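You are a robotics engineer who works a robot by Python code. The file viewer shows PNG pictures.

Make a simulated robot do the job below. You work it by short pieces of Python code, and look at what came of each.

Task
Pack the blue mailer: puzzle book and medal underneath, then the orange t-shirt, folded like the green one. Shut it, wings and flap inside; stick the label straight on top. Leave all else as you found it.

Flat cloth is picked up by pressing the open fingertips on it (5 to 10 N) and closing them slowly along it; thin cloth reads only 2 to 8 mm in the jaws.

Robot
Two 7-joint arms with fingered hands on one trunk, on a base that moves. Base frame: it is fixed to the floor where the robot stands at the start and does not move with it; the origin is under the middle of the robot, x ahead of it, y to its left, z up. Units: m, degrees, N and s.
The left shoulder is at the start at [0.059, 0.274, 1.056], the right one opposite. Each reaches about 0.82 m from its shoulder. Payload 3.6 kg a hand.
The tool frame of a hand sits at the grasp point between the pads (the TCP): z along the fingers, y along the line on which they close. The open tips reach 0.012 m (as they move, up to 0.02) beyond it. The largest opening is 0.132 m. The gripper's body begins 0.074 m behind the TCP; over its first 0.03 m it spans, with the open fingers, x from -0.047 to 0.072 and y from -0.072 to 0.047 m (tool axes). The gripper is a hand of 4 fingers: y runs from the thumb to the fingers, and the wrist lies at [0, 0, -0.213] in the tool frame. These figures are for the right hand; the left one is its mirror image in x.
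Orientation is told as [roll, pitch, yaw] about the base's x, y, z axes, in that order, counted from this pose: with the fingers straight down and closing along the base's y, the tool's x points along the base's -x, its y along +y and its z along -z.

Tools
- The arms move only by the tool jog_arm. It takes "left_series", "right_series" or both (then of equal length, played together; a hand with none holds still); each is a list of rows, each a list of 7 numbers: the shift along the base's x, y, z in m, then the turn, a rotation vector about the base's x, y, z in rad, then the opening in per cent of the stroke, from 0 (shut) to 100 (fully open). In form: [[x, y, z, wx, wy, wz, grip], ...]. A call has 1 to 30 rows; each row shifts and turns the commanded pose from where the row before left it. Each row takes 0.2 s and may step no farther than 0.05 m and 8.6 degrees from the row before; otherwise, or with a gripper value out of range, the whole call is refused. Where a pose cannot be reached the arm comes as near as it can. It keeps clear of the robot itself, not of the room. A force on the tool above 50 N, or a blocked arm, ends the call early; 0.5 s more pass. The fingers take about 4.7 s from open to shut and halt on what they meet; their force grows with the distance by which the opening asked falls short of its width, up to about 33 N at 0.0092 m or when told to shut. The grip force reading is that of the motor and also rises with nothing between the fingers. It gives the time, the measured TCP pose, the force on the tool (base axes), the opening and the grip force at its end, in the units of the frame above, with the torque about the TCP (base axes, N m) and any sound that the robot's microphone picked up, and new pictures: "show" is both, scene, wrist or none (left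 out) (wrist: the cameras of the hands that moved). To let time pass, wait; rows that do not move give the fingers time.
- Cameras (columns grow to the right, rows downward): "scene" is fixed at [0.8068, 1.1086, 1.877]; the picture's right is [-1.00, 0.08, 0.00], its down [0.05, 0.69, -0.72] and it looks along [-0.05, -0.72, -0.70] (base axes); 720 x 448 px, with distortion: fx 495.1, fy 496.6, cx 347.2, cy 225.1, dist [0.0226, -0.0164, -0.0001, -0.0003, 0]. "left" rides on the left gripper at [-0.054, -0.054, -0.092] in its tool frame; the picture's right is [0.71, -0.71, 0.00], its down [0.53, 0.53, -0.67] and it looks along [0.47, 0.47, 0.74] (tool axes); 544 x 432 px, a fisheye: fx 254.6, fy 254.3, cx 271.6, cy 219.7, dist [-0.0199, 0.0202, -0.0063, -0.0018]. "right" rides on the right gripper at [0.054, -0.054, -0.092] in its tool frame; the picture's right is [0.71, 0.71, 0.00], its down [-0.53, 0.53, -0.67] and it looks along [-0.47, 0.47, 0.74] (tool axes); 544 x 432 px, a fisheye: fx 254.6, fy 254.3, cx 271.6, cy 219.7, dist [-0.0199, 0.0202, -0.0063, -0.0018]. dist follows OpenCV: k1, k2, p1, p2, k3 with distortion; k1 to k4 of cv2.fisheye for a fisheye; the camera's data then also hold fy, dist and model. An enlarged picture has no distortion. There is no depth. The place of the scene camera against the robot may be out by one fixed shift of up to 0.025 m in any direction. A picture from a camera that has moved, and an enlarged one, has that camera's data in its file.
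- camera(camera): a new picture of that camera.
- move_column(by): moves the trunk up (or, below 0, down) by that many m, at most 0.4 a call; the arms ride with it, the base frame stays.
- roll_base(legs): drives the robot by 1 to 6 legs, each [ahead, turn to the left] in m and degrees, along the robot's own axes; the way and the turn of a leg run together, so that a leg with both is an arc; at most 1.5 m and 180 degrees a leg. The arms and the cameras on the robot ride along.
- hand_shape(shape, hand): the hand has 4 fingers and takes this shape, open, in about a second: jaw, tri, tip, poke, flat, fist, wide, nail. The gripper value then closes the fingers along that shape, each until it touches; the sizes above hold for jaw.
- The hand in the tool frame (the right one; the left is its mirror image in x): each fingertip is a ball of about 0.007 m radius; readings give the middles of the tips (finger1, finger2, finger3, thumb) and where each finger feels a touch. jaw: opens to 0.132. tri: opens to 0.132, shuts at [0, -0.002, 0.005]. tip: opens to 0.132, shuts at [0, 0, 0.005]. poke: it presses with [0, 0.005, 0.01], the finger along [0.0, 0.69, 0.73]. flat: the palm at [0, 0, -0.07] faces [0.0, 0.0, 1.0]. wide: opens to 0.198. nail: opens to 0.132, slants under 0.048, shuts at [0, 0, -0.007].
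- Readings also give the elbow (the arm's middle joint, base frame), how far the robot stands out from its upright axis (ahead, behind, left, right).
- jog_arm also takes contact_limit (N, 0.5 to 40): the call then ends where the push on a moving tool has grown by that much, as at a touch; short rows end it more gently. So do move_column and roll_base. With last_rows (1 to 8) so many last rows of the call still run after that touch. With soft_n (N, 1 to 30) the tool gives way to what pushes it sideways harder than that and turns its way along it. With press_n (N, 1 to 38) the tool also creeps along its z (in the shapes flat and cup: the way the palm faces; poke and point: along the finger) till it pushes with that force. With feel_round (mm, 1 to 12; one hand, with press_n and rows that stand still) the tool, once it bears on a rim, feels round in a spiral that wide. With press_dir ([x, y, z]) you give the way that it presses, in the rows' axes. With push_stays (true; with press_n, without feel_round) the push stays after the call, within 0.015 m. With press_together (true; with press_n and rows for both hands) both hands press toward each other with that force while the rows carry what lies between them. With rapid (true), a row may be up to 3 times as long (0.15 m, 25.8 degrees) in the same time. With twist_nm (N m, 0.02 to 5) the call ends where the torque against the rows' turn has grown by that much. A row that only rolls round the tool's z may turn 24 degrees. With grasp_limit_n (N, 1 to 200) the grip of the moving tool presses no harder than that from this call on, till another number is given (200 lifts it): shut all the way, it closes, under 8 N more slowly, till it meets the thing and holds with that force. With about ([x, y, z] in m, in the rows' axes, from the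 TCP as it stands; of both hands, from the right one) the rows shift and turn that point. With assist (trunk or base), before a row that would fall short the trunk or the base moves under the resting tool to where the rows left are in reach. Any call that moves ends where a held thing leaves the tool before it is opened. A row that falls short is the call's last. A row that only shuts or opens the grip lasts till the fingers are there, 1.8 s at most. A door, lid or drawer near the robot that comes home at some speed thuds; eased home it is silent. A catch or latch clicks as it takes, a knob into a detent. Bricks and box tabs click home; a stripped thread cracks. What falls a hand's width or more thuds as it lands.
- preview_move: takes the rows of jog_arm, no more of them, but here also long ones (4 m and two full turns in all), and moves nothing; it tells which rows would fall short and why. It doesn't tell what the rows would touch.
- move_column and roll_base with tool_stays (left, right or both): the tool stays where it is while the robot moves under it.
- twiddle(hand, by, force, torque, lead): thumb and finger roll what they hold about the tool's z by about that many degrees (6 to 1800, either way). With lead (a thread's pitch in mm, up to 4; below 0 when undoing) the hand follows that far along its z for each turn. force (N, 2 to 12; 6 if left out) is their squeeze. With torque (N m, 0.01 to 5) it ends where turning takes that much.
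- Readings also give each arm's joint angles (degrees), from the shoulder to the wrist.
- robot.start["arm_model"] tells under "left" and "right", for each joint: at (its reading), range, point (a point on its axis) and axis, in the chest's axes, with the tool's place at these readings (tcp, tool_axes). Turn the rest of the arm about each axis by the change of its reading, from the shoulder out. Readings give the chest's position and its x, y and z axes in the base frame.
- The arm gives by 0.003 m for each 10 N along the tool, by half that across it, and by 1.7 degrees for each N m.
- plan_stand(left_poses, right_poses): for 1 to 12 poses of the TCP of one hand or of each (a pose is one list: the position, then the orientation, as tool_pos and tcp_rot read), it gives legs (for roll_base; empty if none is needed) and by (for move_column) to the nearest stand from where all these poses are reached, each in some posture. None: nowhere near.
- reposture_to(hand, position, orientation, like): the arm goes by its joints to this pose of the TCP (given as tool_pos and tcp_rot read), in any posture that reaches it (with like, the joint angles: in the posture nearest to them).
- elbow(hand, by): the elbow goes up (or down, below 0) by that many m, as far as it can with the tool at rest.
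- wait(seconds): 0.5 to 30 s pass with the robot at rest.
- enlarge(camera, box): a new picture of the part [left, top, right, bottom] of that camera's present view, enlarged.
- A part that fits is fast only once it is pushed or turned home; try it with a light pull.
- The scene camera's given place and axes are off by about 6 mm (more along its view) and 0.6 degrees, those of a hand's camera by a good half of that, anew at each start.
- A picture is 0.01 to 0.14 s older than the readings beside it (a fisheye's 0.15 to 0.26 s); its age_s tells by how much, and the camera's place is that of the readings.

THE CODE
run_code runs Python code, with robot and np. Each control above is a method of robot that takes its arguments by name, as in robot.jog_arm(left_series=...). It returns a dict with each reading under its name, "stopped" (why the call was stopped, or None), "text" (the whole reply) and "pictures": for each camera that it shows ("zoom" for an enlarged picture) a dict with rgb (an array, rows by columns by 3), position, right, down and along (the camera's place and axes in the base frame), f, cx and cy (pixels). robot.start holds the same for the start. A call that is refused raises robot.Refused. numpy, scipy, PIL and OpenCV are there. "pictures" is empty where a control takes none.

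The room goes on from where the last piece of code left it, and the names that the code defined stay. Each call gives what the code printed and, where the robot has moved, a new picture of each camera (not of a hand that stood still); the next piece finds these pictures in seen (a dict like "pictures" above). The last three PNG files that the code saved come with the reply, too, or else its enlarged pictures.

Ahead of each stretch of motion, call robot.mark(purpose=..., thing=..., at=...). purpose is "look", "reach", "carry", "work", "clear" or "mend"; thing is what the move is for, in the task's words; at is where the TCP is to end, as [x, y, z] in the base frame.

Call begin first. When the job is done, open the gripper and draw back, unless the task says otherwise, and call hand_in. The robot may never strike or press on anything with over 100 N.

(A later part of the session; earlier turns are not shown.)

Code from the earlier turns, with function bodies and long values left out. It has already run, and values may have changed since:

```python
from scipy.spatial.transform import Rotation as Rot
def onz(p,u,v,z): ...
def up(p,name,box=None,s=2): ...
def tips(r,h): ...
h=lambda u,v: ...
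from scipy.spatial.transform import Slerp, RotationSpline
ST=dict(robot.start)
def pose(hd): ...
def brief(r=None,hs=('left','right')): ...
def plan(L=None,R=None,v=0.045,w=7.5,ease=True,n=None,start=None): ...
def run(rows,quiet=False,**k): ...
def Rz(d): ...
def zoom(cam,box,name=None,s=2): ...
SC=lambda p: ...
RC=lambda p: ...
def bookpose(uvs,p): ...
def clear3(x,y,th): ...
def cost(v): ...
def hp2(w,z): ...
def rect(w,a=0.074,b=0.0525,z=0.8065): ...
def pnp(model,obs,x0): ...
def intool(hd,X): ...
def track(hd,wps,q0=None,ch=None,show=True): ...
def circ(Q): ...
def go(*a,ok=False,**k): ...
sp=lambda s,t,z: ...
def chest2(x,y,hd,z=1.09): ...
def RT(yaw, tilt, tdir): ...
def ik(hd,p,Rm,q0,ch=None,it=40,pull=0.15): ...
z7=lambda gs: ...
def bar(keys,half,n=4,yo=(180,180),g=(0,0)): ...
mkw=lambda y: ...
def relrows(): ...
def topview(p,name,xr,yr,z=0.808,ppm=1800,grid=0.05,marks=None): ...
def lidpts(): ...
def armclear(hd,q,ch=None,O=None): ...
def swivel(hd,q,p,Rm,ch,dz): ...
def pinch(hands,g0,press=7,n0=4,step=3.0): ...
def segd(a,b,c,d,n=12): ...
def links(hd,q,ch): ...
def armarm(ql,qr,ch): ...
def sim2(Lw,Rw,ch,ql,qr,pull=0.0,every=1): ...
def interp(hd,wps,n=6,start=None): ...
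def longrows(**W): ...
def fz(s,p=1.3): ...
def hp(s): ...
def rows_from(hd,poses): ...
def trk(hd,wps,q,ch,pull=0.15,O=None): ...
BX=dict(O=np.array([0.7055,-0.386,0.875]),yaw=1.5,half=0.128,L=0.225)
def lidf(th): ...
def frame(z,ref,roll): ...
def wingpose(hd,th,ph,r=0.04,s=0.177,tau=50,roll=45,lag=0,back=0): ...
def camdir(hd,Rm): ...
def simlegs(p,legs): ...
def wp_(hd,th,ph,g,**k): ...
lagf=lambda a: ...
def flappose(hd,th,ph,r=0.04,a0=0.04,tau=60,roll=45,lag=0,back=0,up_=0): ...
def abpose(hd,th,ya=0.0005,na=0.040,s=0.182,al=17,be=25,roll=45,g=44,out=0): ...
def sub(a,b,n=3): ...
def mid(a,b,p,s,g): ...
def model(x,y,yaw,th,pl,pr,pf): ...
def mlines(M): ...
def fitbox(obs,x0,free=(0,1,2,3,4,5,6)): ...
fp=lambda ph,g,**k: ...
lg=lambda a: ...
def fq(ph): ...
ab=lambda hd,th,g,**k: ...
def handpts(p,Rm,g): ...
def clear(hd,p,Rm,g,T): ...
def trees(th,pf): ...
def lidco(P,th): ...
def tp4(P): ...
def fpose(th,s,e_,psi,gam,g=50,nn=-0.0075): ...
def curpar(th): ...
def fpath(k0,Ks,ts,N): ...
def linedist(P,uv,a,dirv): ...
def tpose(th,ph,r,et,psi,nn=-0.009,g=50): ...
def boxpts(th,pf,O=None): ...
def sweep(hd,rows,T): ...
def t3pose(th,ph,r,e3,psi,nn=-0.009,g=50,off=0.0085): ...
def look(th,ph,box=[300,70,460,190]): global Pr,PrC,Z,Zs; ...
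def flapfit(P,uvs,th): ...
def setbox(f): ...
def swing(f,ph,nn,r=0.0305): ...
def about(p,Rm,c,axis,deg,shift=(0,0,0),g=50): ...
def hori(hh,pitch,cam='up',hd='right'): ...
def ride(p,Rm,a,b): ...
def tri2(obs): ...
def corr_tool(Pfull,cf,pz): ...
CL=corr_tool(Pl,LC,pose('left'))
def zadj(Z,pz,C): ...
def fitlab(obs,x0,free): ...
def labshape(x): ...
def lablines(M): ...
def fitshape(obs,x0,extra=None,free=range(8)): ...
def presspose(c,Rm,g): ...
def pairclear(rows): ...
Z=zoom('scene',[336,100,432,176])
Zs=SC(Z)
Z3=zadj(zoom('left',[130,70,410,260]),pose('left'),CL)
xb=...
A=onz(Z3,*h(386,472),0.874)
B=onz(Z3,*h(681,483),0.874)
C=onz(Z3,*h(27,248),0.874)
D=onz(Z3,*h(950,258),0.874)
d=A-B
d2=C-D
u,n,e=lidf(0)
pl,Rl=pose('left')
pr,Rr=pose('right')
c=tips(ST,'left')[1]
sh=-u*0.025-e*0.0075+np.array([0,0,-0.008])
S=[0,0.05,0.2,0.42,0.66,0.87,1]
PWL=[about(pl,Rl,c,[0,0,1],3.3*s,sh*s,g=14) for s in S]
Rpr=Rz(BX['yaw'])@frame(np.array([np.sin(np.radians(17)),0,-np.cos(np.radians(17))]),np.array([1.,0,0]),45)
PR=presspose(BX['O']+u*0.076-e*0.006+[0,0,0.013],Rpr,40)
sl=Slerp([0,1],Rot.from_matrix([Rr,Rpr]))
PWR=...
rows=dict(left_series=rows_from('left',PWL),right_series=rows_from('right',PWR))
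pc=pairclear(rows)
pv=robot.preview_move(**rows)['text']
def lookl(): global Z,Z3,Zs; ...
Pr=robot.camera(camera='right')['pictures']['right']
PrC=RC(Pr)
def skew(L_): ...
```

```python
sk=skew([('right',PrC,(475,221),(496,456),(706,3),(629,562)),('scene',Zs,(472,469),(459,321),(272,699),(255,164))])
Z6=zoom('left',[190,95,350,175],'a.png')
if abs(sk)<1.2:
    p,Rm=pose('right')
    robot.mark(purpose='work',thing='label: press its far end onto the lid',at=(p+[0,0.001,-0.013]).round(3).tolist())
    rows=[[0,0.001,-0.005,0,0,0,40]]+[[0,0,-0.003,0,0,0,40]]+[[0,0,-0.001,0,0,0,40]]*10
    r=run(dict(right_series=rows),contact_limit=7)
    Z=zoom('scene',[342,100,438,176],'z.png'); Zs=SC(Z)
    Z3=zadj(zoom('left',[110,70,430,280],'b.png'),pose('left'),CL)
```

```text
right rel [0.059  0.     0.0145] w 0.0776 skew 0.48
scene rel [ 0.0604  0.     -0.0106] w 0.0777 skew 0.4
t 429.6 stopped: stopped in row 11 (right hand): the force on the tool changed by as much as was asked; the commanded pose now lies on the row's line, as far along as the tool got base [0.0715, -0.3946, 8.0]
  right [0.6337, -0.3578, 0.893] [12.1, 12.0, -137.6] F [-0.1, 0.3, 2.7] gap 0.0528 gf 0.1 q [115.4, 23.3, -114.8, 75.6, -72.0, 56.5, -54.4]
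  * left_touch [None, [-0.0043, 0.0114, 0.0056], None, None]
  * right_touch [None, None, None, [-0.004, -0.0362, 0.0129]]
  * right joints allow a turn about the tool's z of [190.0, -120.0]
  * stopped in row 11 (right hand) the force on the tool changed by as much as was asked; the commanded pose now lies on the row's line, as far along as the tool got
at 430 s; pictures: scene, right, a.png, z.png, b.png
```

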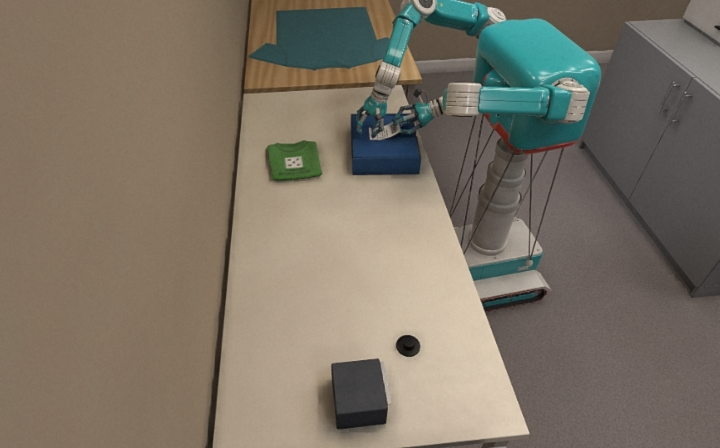

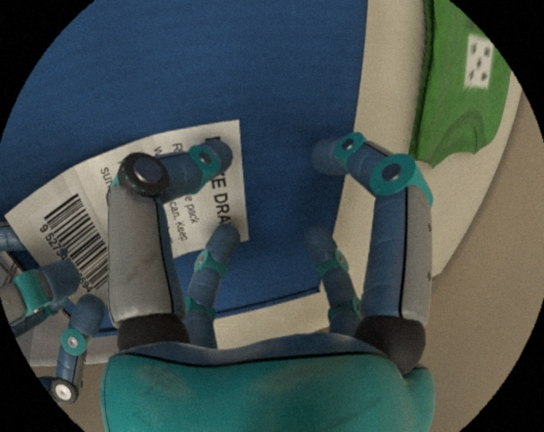

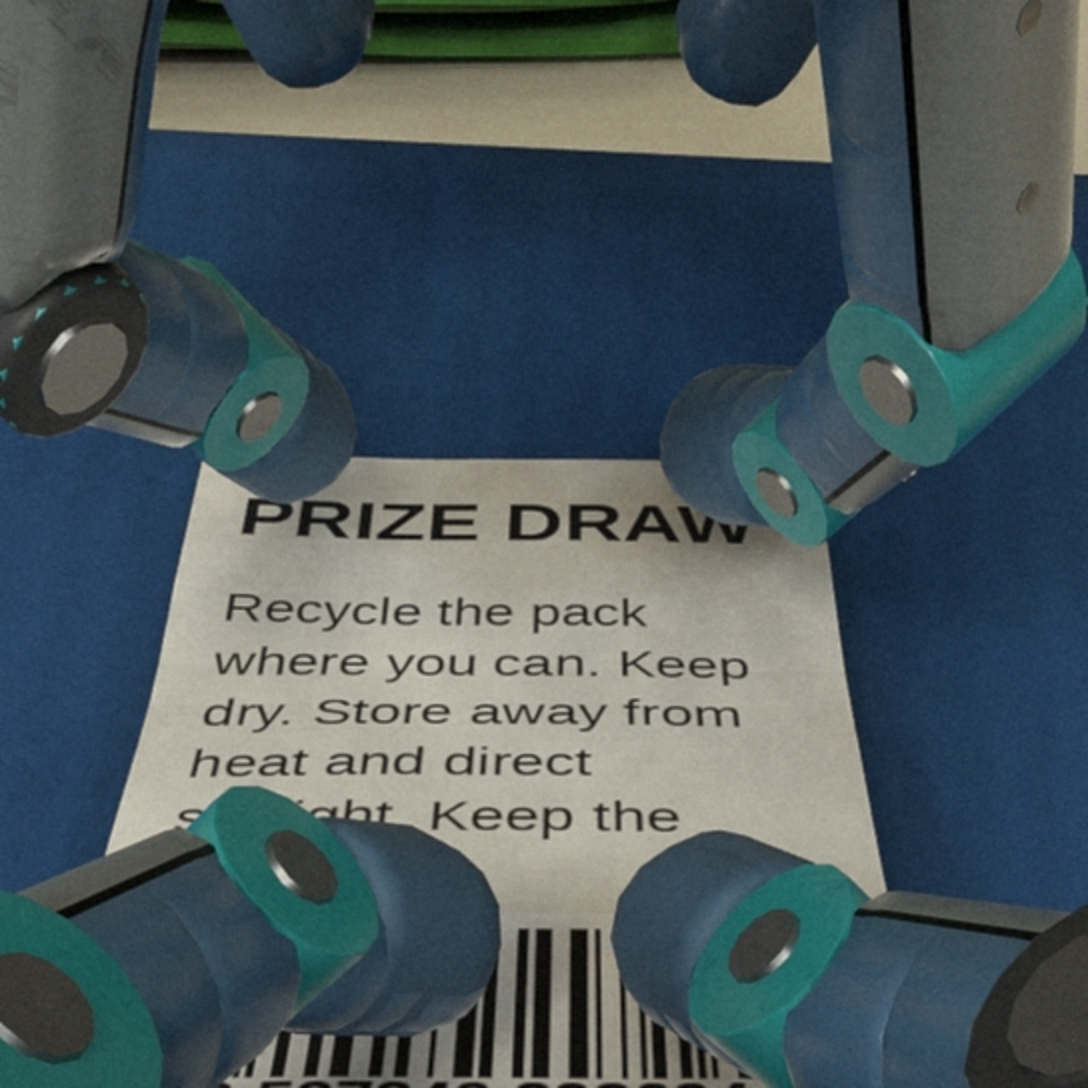

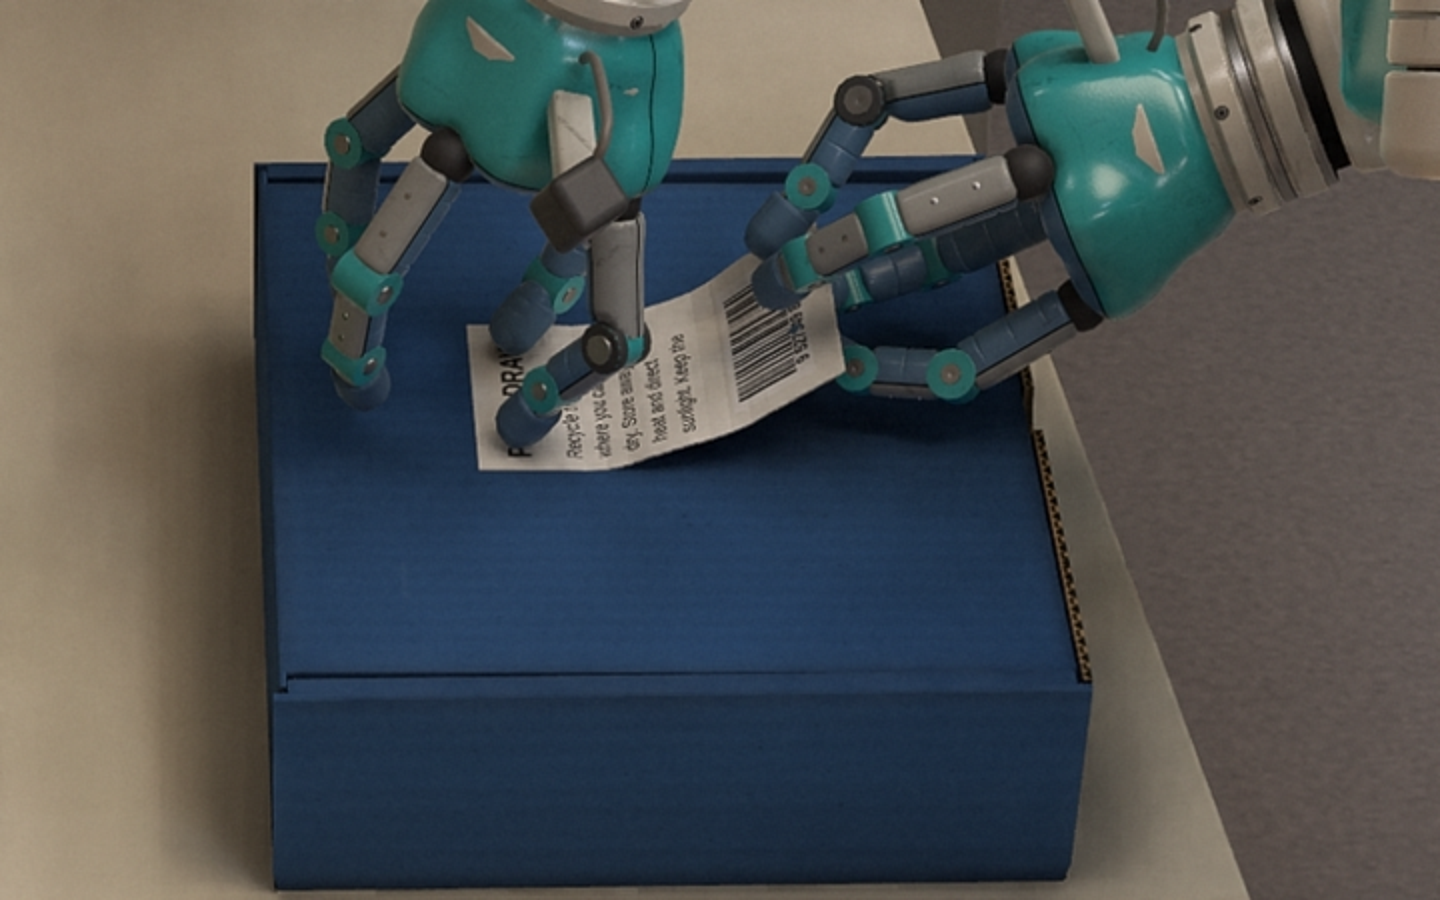

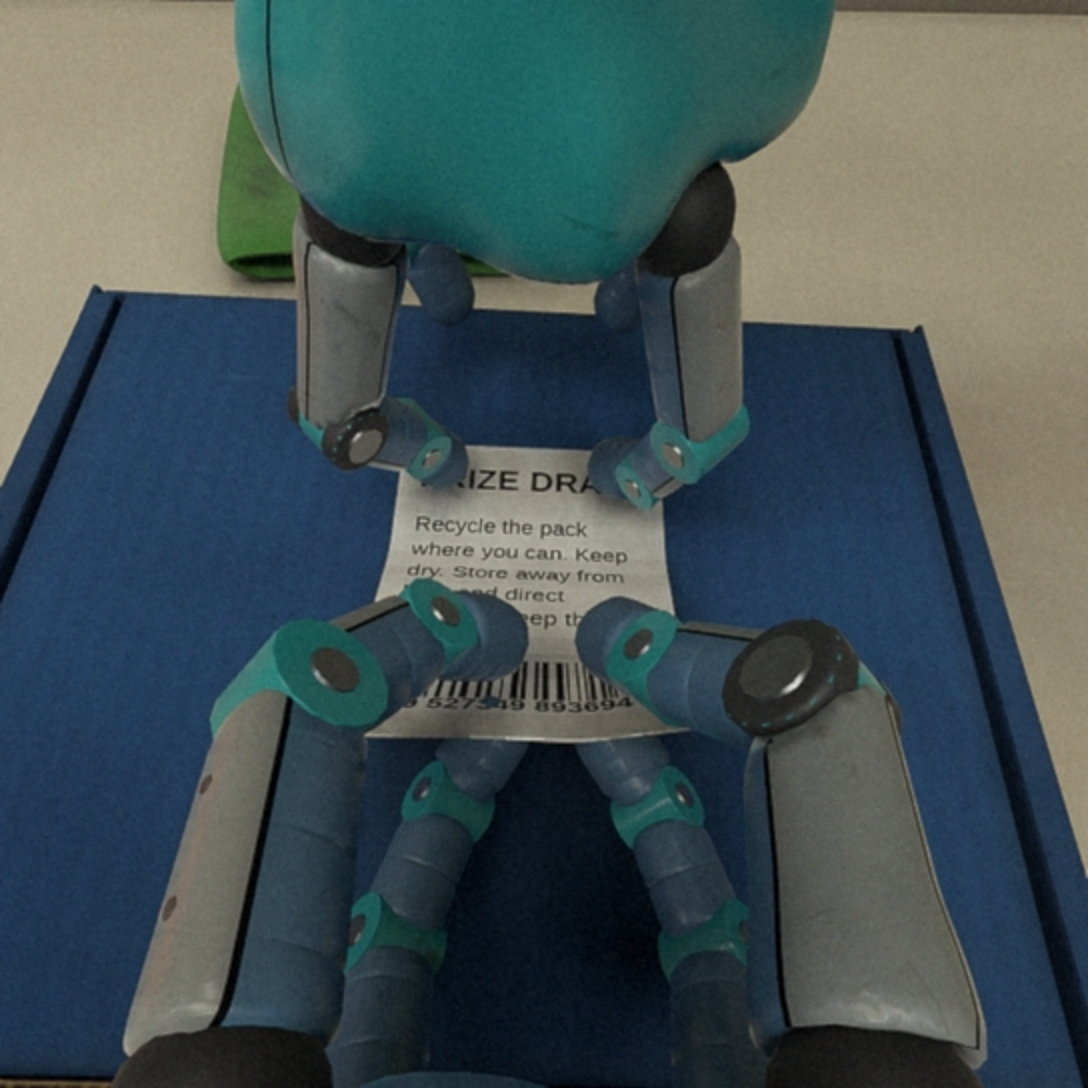

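```python
r=run(dict(right_series=[[0,0,0,0,0,0,40]]*4),press_n=6,press_dir=[0,0,-1],push_stays=True)
u,n,e=lidf(0); p,Rm=pose('left')
robot.mark(purpose='clear',thing='label: slip the finger out from under its near end',at=(p+u*0.03).round(3).tolist())
r=run(dict(left_series=[list(u*0.002)+[0,0,0,14]]*8+[list(u*0.0035)+[0,0,0,14]]*4),contact_limit=1.5)
brief()
lookl()
```

```text
t 430.8 stopped: None base [0.0715, -0.3946, 8.0]
  right [0.6333, -0.3573, 0.8925] [12.0, 12.2, -137.6] F [-0.1, 0.6, 6.0] gap 0.0532 gf 0.0 q [115.4, 23.3, -114.8, 75.7, -72.1, 56.3, -54.2]
  * left_mean force [0.51, -0.11, -0.5]
  * left_touch [None, [-0.004, 0.0122, 0.0049], None, None]
  * right_mean force [0.3, 0.68, 4.57]
  * right_still pressing with 6
  * right_touch [None, None, None, [-0.0041, -0.0342, 0.0116]]
  * right joints allow a turn about the tool's z of [190.0, -120.0]
t 431.8 stopped: stopped in row 2 (left hand): the force on the tool changed by as much as was asked; the commanded pose now lies on the row's line, as far along as the tool got base [0.0715, -0.3946, 8.0]
  left [0.526, -0.3686, 0.9048] [-57.9, -37.6, 64.4] F [0.1, 0.3, -0.4] gap 0.0196 gf 0.2 q [101.4, 17.1, -102.2, 116.1, 23.3, -90.5, -98.6]
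  * right_still pressing with 6
  * right_touch [None, None, None, [-0.0042, -0.0354, 0.012]]
  * left joints allow a turn about the tool's z of [60.0, -220.0]
  * stopped in row 2 (left hand) the force on the tool changed by as much as was asked; the commanded pose now lies on the row's line, as far along as the tool got
t 431.8 stopped: stopped in row 2 (left hand): the force on the tool changed by as much as was asked; the commanded pose now lies on the row's line, as far along as the tool got base [0.0715, -0.3946, 8.0]
  left [0.526, -0.3686, 0.9048] [-57.9, -37.6, 64.4] F [0.1, 0.3, -0.4] gap 0.0196 gf 0.2 q [101.4, 17.1, -102.2, 116.1, 23.3, -90.5, -98.6]
  right [0.6334, -0.3574, 0.8926] [12.0, 12.2, -137.6] F [0.9, 0.2, 6.4] gap 0.0532 gf 0.0 q [115.4, 23.3, -114.8, 75.7, -72.1, 56.2, -54.2]
at 432 s; pictures: scene, z.png, a.png
```

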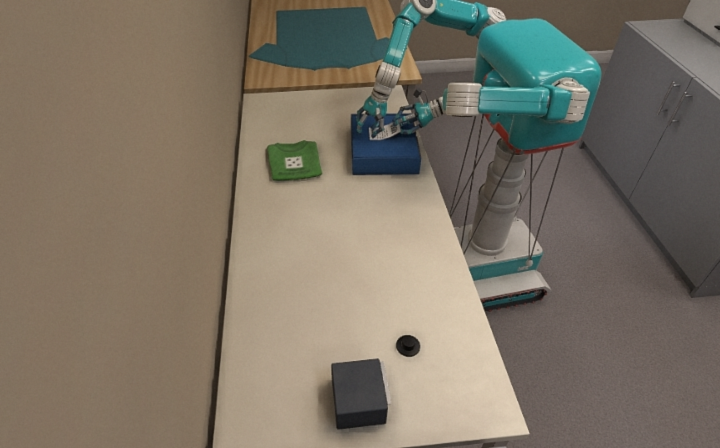

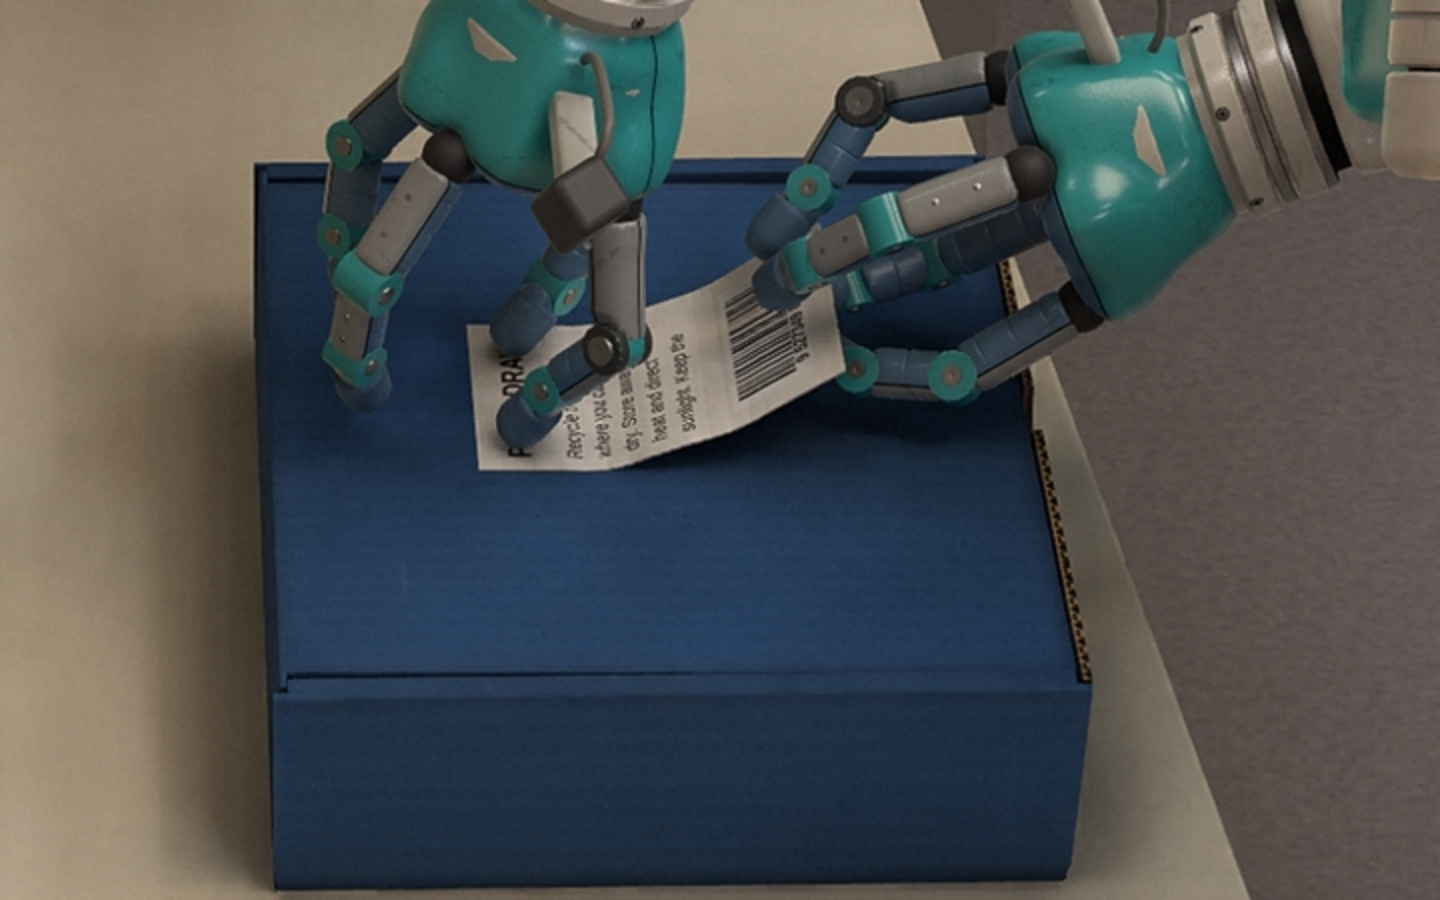

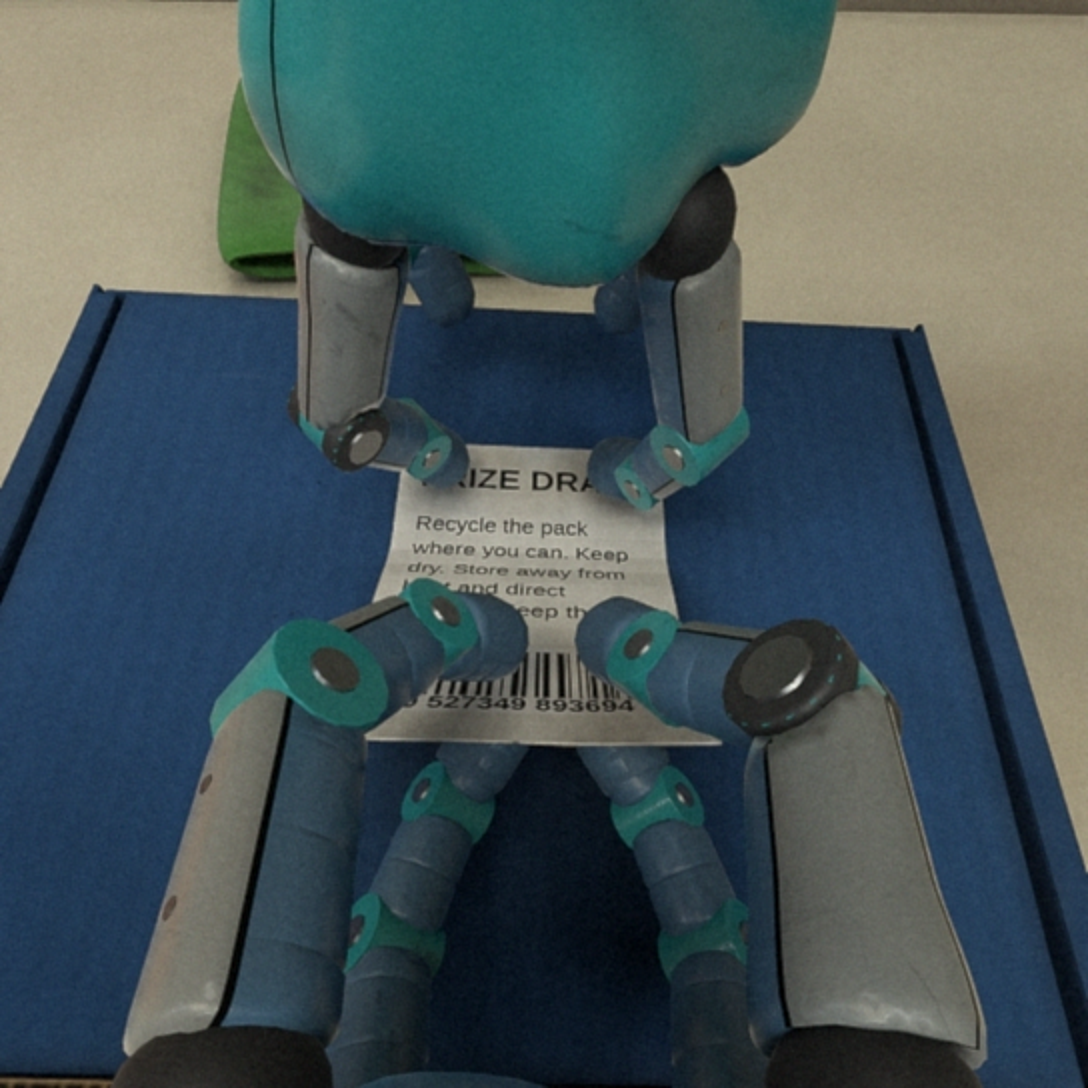

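```python
r=run(dict(left_series=[list(u*0.004)+[0,0,0,14]]*3+[list(u*0.005+[0,0,0.0005])+[0,0,0,14]]*5),contact_limit=2.5)
lookl()
```

```text
t 433.8 stopped: None base [0.0716, -0.3946, 8.0]
  left [0.489, -0.3672, 0.9078] [-57.8, -37.6, 64.4] F [0.2, 0.2, -0.4] gap 0.0196 gf 0.1 q [101.6, 15.7, -101.6, 122.4, 24.3, -97.6, -95.8]
  * right_still pressing with 6
  * right_touch [None, None, None, [-0.0038, -0.0353, 0.0123]]
  * left joints allow a turn about the tool's z of [50.0, -230.0]
at 434 s; pictures: scene, left, z.png, a.png
```

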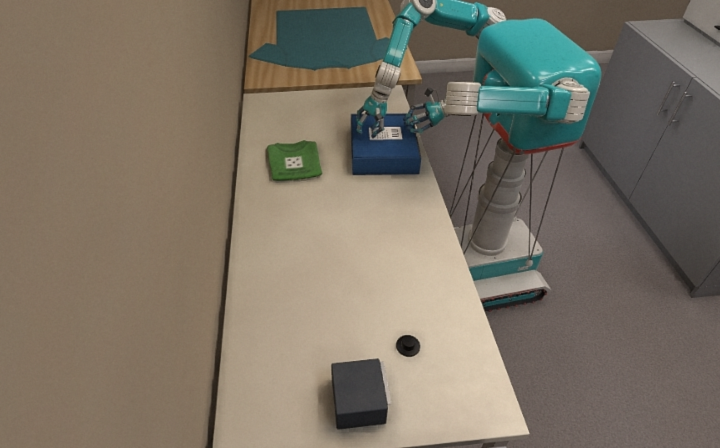

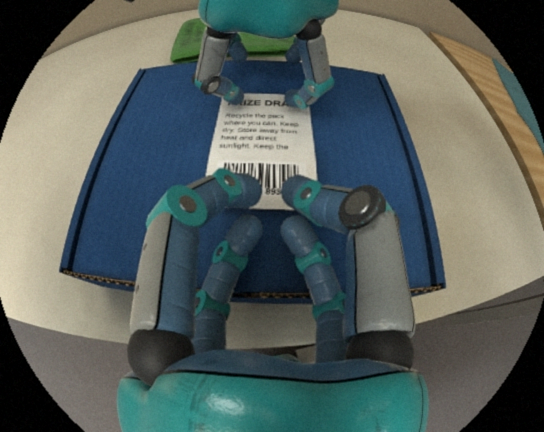

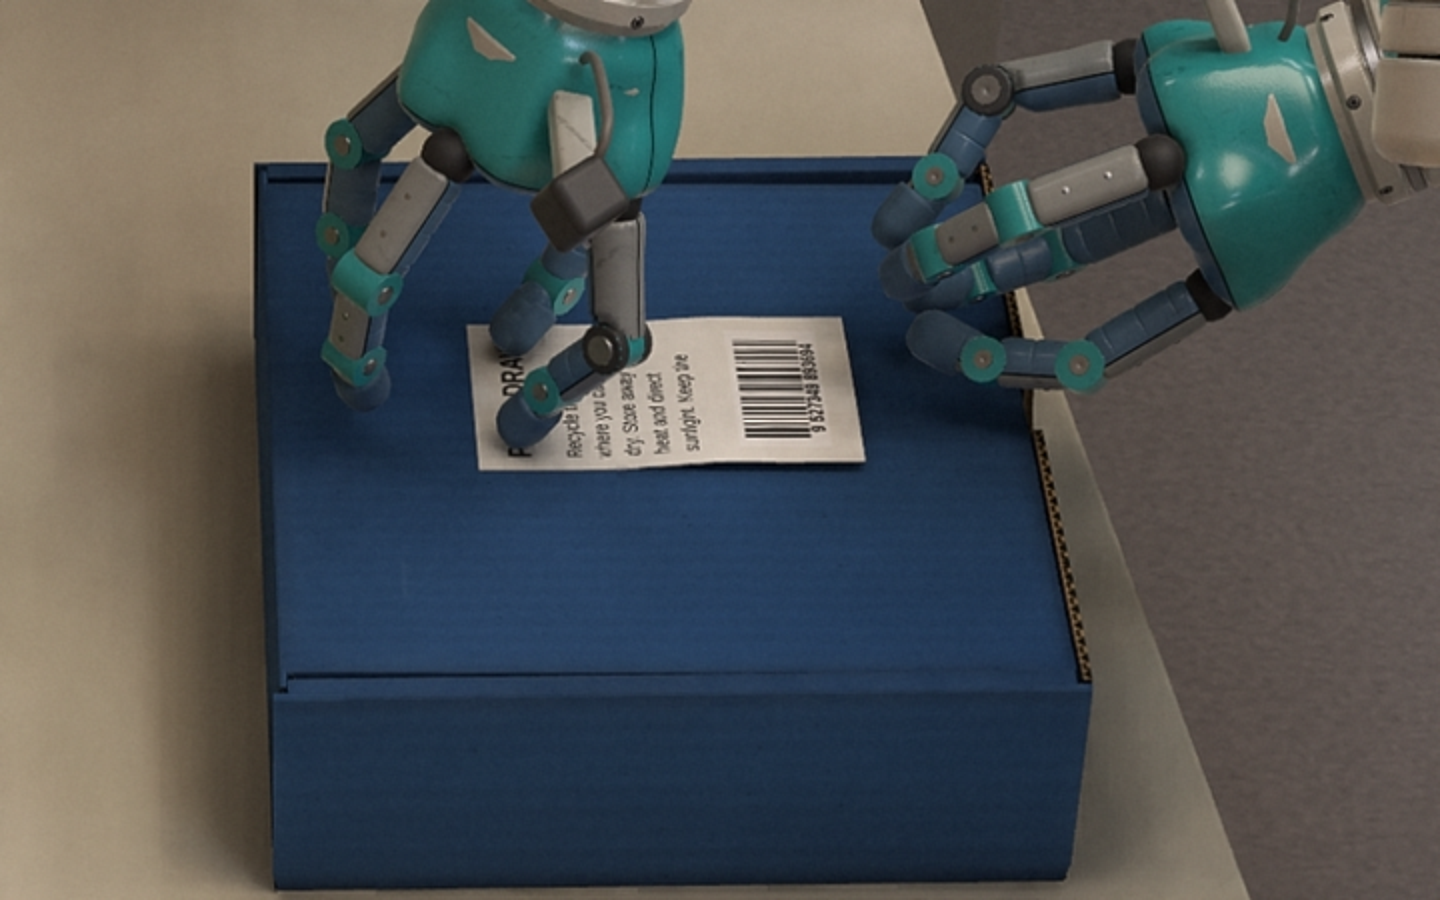

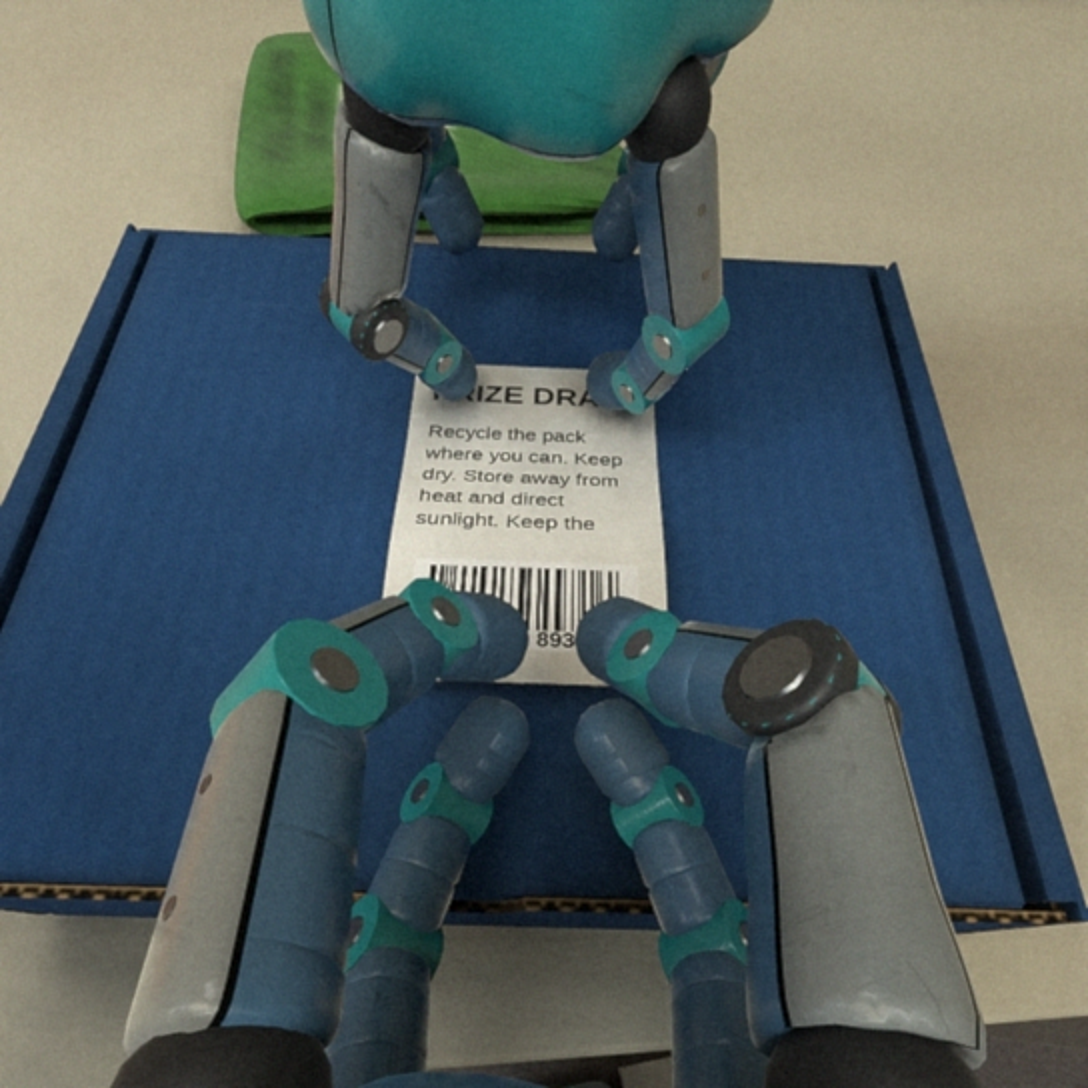

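```python
p,Rm=pose('left'); Rc=Rz(-38)@Rm; a=(p,Rm); b=(None,Rc)
WL=[mid(a,b,[0.480,-0.35,0.945],0.12,30),mid(a,b,[0.475,-0.27,0.985],0.55,60),(np.array([0.48,-0.17,1.0]),Rc,88)]
rows=plan(L=WL,v=0.018,w=4)
o=sweep('left',rows,trees(-0.7,90)); pv=robot.preview_move(**rows)['text']; print(len(rows['left_series']),pv)
if pv.startswith('every'):
    robot.mark(purpose='clear',thing='label and blue mailer',at=[0.48,-0.17,1.0])
    r=run(rows)
    def rock(degs,N):
        p,Rm=pose('right'); t=tips(ST,'right'); c=t[2:].mean(0)-[0,0,0.007]; ax=-lidf(0)[0]
        rows=rows_from('right',[about(p,Rm,c,ax,d,g=40) for d in degs])
        return run(dict(right_series=rows),press_n=N,press_dir=[0,0,-1])
    print(tips(ST,'right'))
    robot.mark(purpose='work',thing='label: press it onto the lid',at=pose('right')[0].round(3).tolist())
    r=rock([1,2,3,3,3,3],6)
    Z=zoom('scene',[342,100,438,176],'z.png'); Zs=SC(Z)
```

```text
lid [0.0124, 0.025, 0.0371, 0.046, 0.0538, 0.0605, 0.0661, 0.0705, 0.0736, 0.0762, 0.081, 0.0861, 0.0873, 0.0879, 0.0887]
flap [0.0131, 0.0251, 0.0371, 0.046, 0.0538, 0.0605, 0.0661, 0.0705, 0.074, 0.0775, 0.0836, 0.0861, 0.0873, 0.0885, 0.0897]
front [0.011, 0.0229, 0.0344, 0.0431, 0.0509, 0.0576, 0.0631, 0.0676, 0.0707, 0.0742, 0.0774, 0.0825, 0.0835, 0.0837, 0.0837]
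zmin [0.884, 0.896, 0.908, 0.917, 0.925, 0.932, 0.937, 0.941, 0.945, 0.947, 0.949, 0.949, 0.949, 0.948, 0.947]
15 left hand would fall short: row 9, 10, 11 (row 9: joint 3, 4 at its end (1 is at the shoulder); short by 0.009 m and 1.0 degrees; another posture of the arm reaches the last pose; with assist the robot looks for a place from which the rows are in reach)
left fingertips at the last pose, as now bent (base frame): [[0.495, -0.166, 1.008], [0.487, -0.161, 0.987], [0.472, -0.178, 0.988], [0.48, -0.183, 1.009]]
at 434 s; pictures: scene
```

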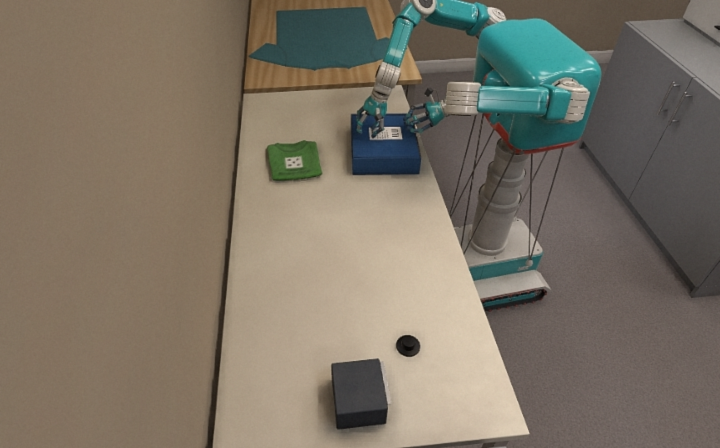

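```python
Rc=Rz(-50)@Rm; b=(None,Rc)
WL=[mid(a,b,[0.488,-0.35,0.945],0.15,30),mid(a,b,[0.495,-0.27,0.975],0.6,60),(np.array([0.515,-0.17,0.985]),Rc,90)]
rows=plan(L=WL,v=0.018,w=4); pc=pairclear(rows); print(pc)
pv=robot.preview_move(**rows)['text']; print(len(rows['left_series']),pv)
def rock(degs,N):
    p,Rm=pose('right'); t=tips(ST,'right'); c=t[2:].mean(0)-[0,0,0.007]; ax=-lidf(0)[0]
    rows=rows_from('right',[about(p,Rm,c,ax,d,g=40) for d in degs])
    return run(dict(right_series=rows),press_n=N,press_dir=[0,0,-1])
if pv.startswith('every') and min(pc)>0.02:
    robot.mark(purpose='clear',thing='label and blue mailer',at=[0.515,-0.17,0.985])
    r=run(rows)
    print(tips(ST,'right'))
    robot.mark(purpose='work',thing='label: press it onto the lid',at=pose('right')[0].round(3).tolist())
    r=rock([1,2,3,3,3,3],6)
    Z=zoom('scene',[342,100,438,176],'z.png'); Zs=SC(Z)
```

```text
[0.065, 0.059, 0.054, 0.051, 0.05, 0.052, 0.054, 0.05, 0.047, 0.047, 0.05, 0.055, 0.063, 0.072, 0.082, 0.087]
16 every row is in reach
left fingertips at the last pose, as now bent (base frame): [[0.53, -0.17, 0.993], [0.523, -0.162, 0.972], [0.505, -0.176, 0.973], [0.512, -0.183, 0.994]]
t 437.5 stopped: None base [0.0715, -0.3946, 8.0]
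  left [0.5149, -0.169, 0.9847] [-57.9, -37.5, 14.4] F [0.1, 0.3, 0.4] gap 0.1186 gf 0.2 q [93.4, 82.5, -100.6, 123.2, -14.9, 6.1, -115.8]
  * right_still pressing with 6
  * right_touch [None, None, None, [-0.0034, -0.0356, 0.0125]]
  * left joints allow a turn about the tool's z of [110.0, -360.0]
[[ 0.6598 -0.336   0.8949]
 [ 0.6566 -0.3835  0.8942]
 [ 0.6102 -0.3794  0.8805]
 [ 0.6135 -0.3327  0.8815]]
t 439.2 stopped: None base [0.0715, -0.3946, 8.0]
  right [0.633, -0.3592, 0.8929] [10.5, 13.8, -138.1] F [-0.7, -1.1, 5.2] gap 0.0542 gf 0.1 q [115.4, 25.0, -114.8, 77.9, -73.0, 53.9, -52.8]
  * left_mean force [0.12, 0.26, 0.28]
  * right_mean force [-0.38, -1.66, 5.95]
  * right_touch [None, None, [-0.032, -0.0043, 0.0121], [-0.0039, -0.0384, 0.0131]]
  * right joints allow a turn about the tool's z of [200.0, -120.0]
at 439 s; pictures: scene, left, z.png
```

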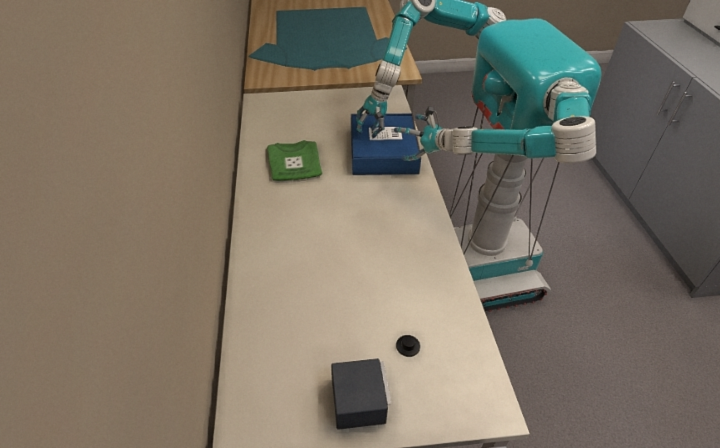

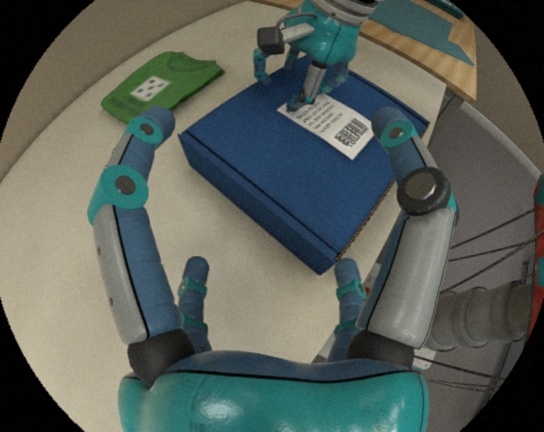

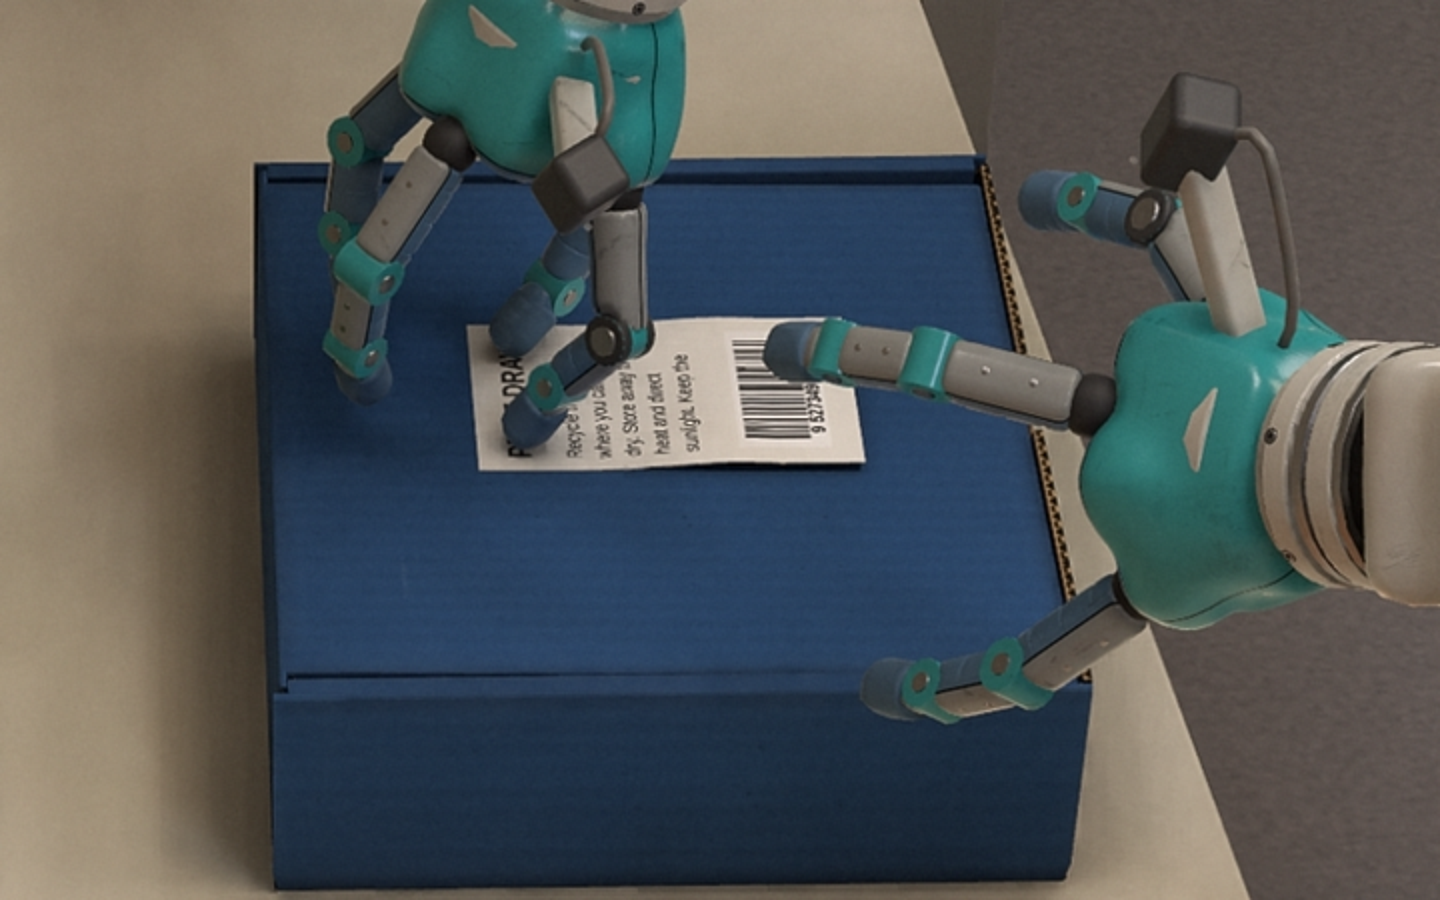

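```python
u,n,e=lidf(0); print(ST['right_moment'])
def step(d,dz=0.0,roll=0):
    p,Rm=pose('right'); c=tips(ST,'right')[2:].mean(0)-[0,0,0.007]; ax=-u
    PW=[about(p,Rm,c,ax,roll*s,u*d*s+[0,0,z_],g=40) for s,z_ in [(0,0.004),(0.12,0.009),(0.45,0.011),(0.82,0.009),(1,0.005),(1,0.0015+dz)]]
    rows=dict(right_series=rows_from('right',PW)); pc=pairclear(rows); print(pc); assert min(pc)>0.015
    return run(rows)
robot.mark(purpose='work',thing='label: press its middle onto the lid',at=(pose('right')[0]+u*0.043).round(3).tolist())
r=step(0.043)
r=rock([0,0,0,0,-0.8,-1.6,-2,-2],4.8)
print(r['right_moment'])
Z=zoom('scene',[342,100,438,176],'z.png'); Zs=SC(Z)
Z3=zoom('left',[250,70,400,180],'a.png')
```

```text
[-0.03, 0.18, 0.01]
[0.09, 0.087, 0.079, 0.066, 0.061, 0.062]
t 440.7 stopped: None base [0.0716, -0.3946, 8.0]
  right [0.5905, -0.3561, 0.8924] [10.2, 13.9, -138.1] F [-0.2, -0.6, 1.4] gap 0.0525 gf 0.0 q [119.0, 26.2, -115.5, 88.5, -76.0, 51.6, -43.1]
  * right_touch [None, None, [-0.0328, -0.0043, 0.0129], None]
  * right joints allow a turn about the tool's z of [200.0, -130.0]
t 442.6 stopped: None base [0.0716, -0.3946, 8.0]
  right [0.5906, -0.3555, 0.8911] [11.7, 12.4, -137.8] F [1.3, -1.0, 4.4] gap 0.0546 gf 0.0 q [118.9, 24.7, -115.4, 86.7, -75.0, 53.9, -44.3]
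  * right_touch [None, None, [-0.0322, -0.0037, 0.013], None]
  * right joints allow a turn about the tool's z of [190.0, -130.0]
[-0.07, 0.15, 0.02]
at 443 s; pictures: scene, right, z.png, a.png
```

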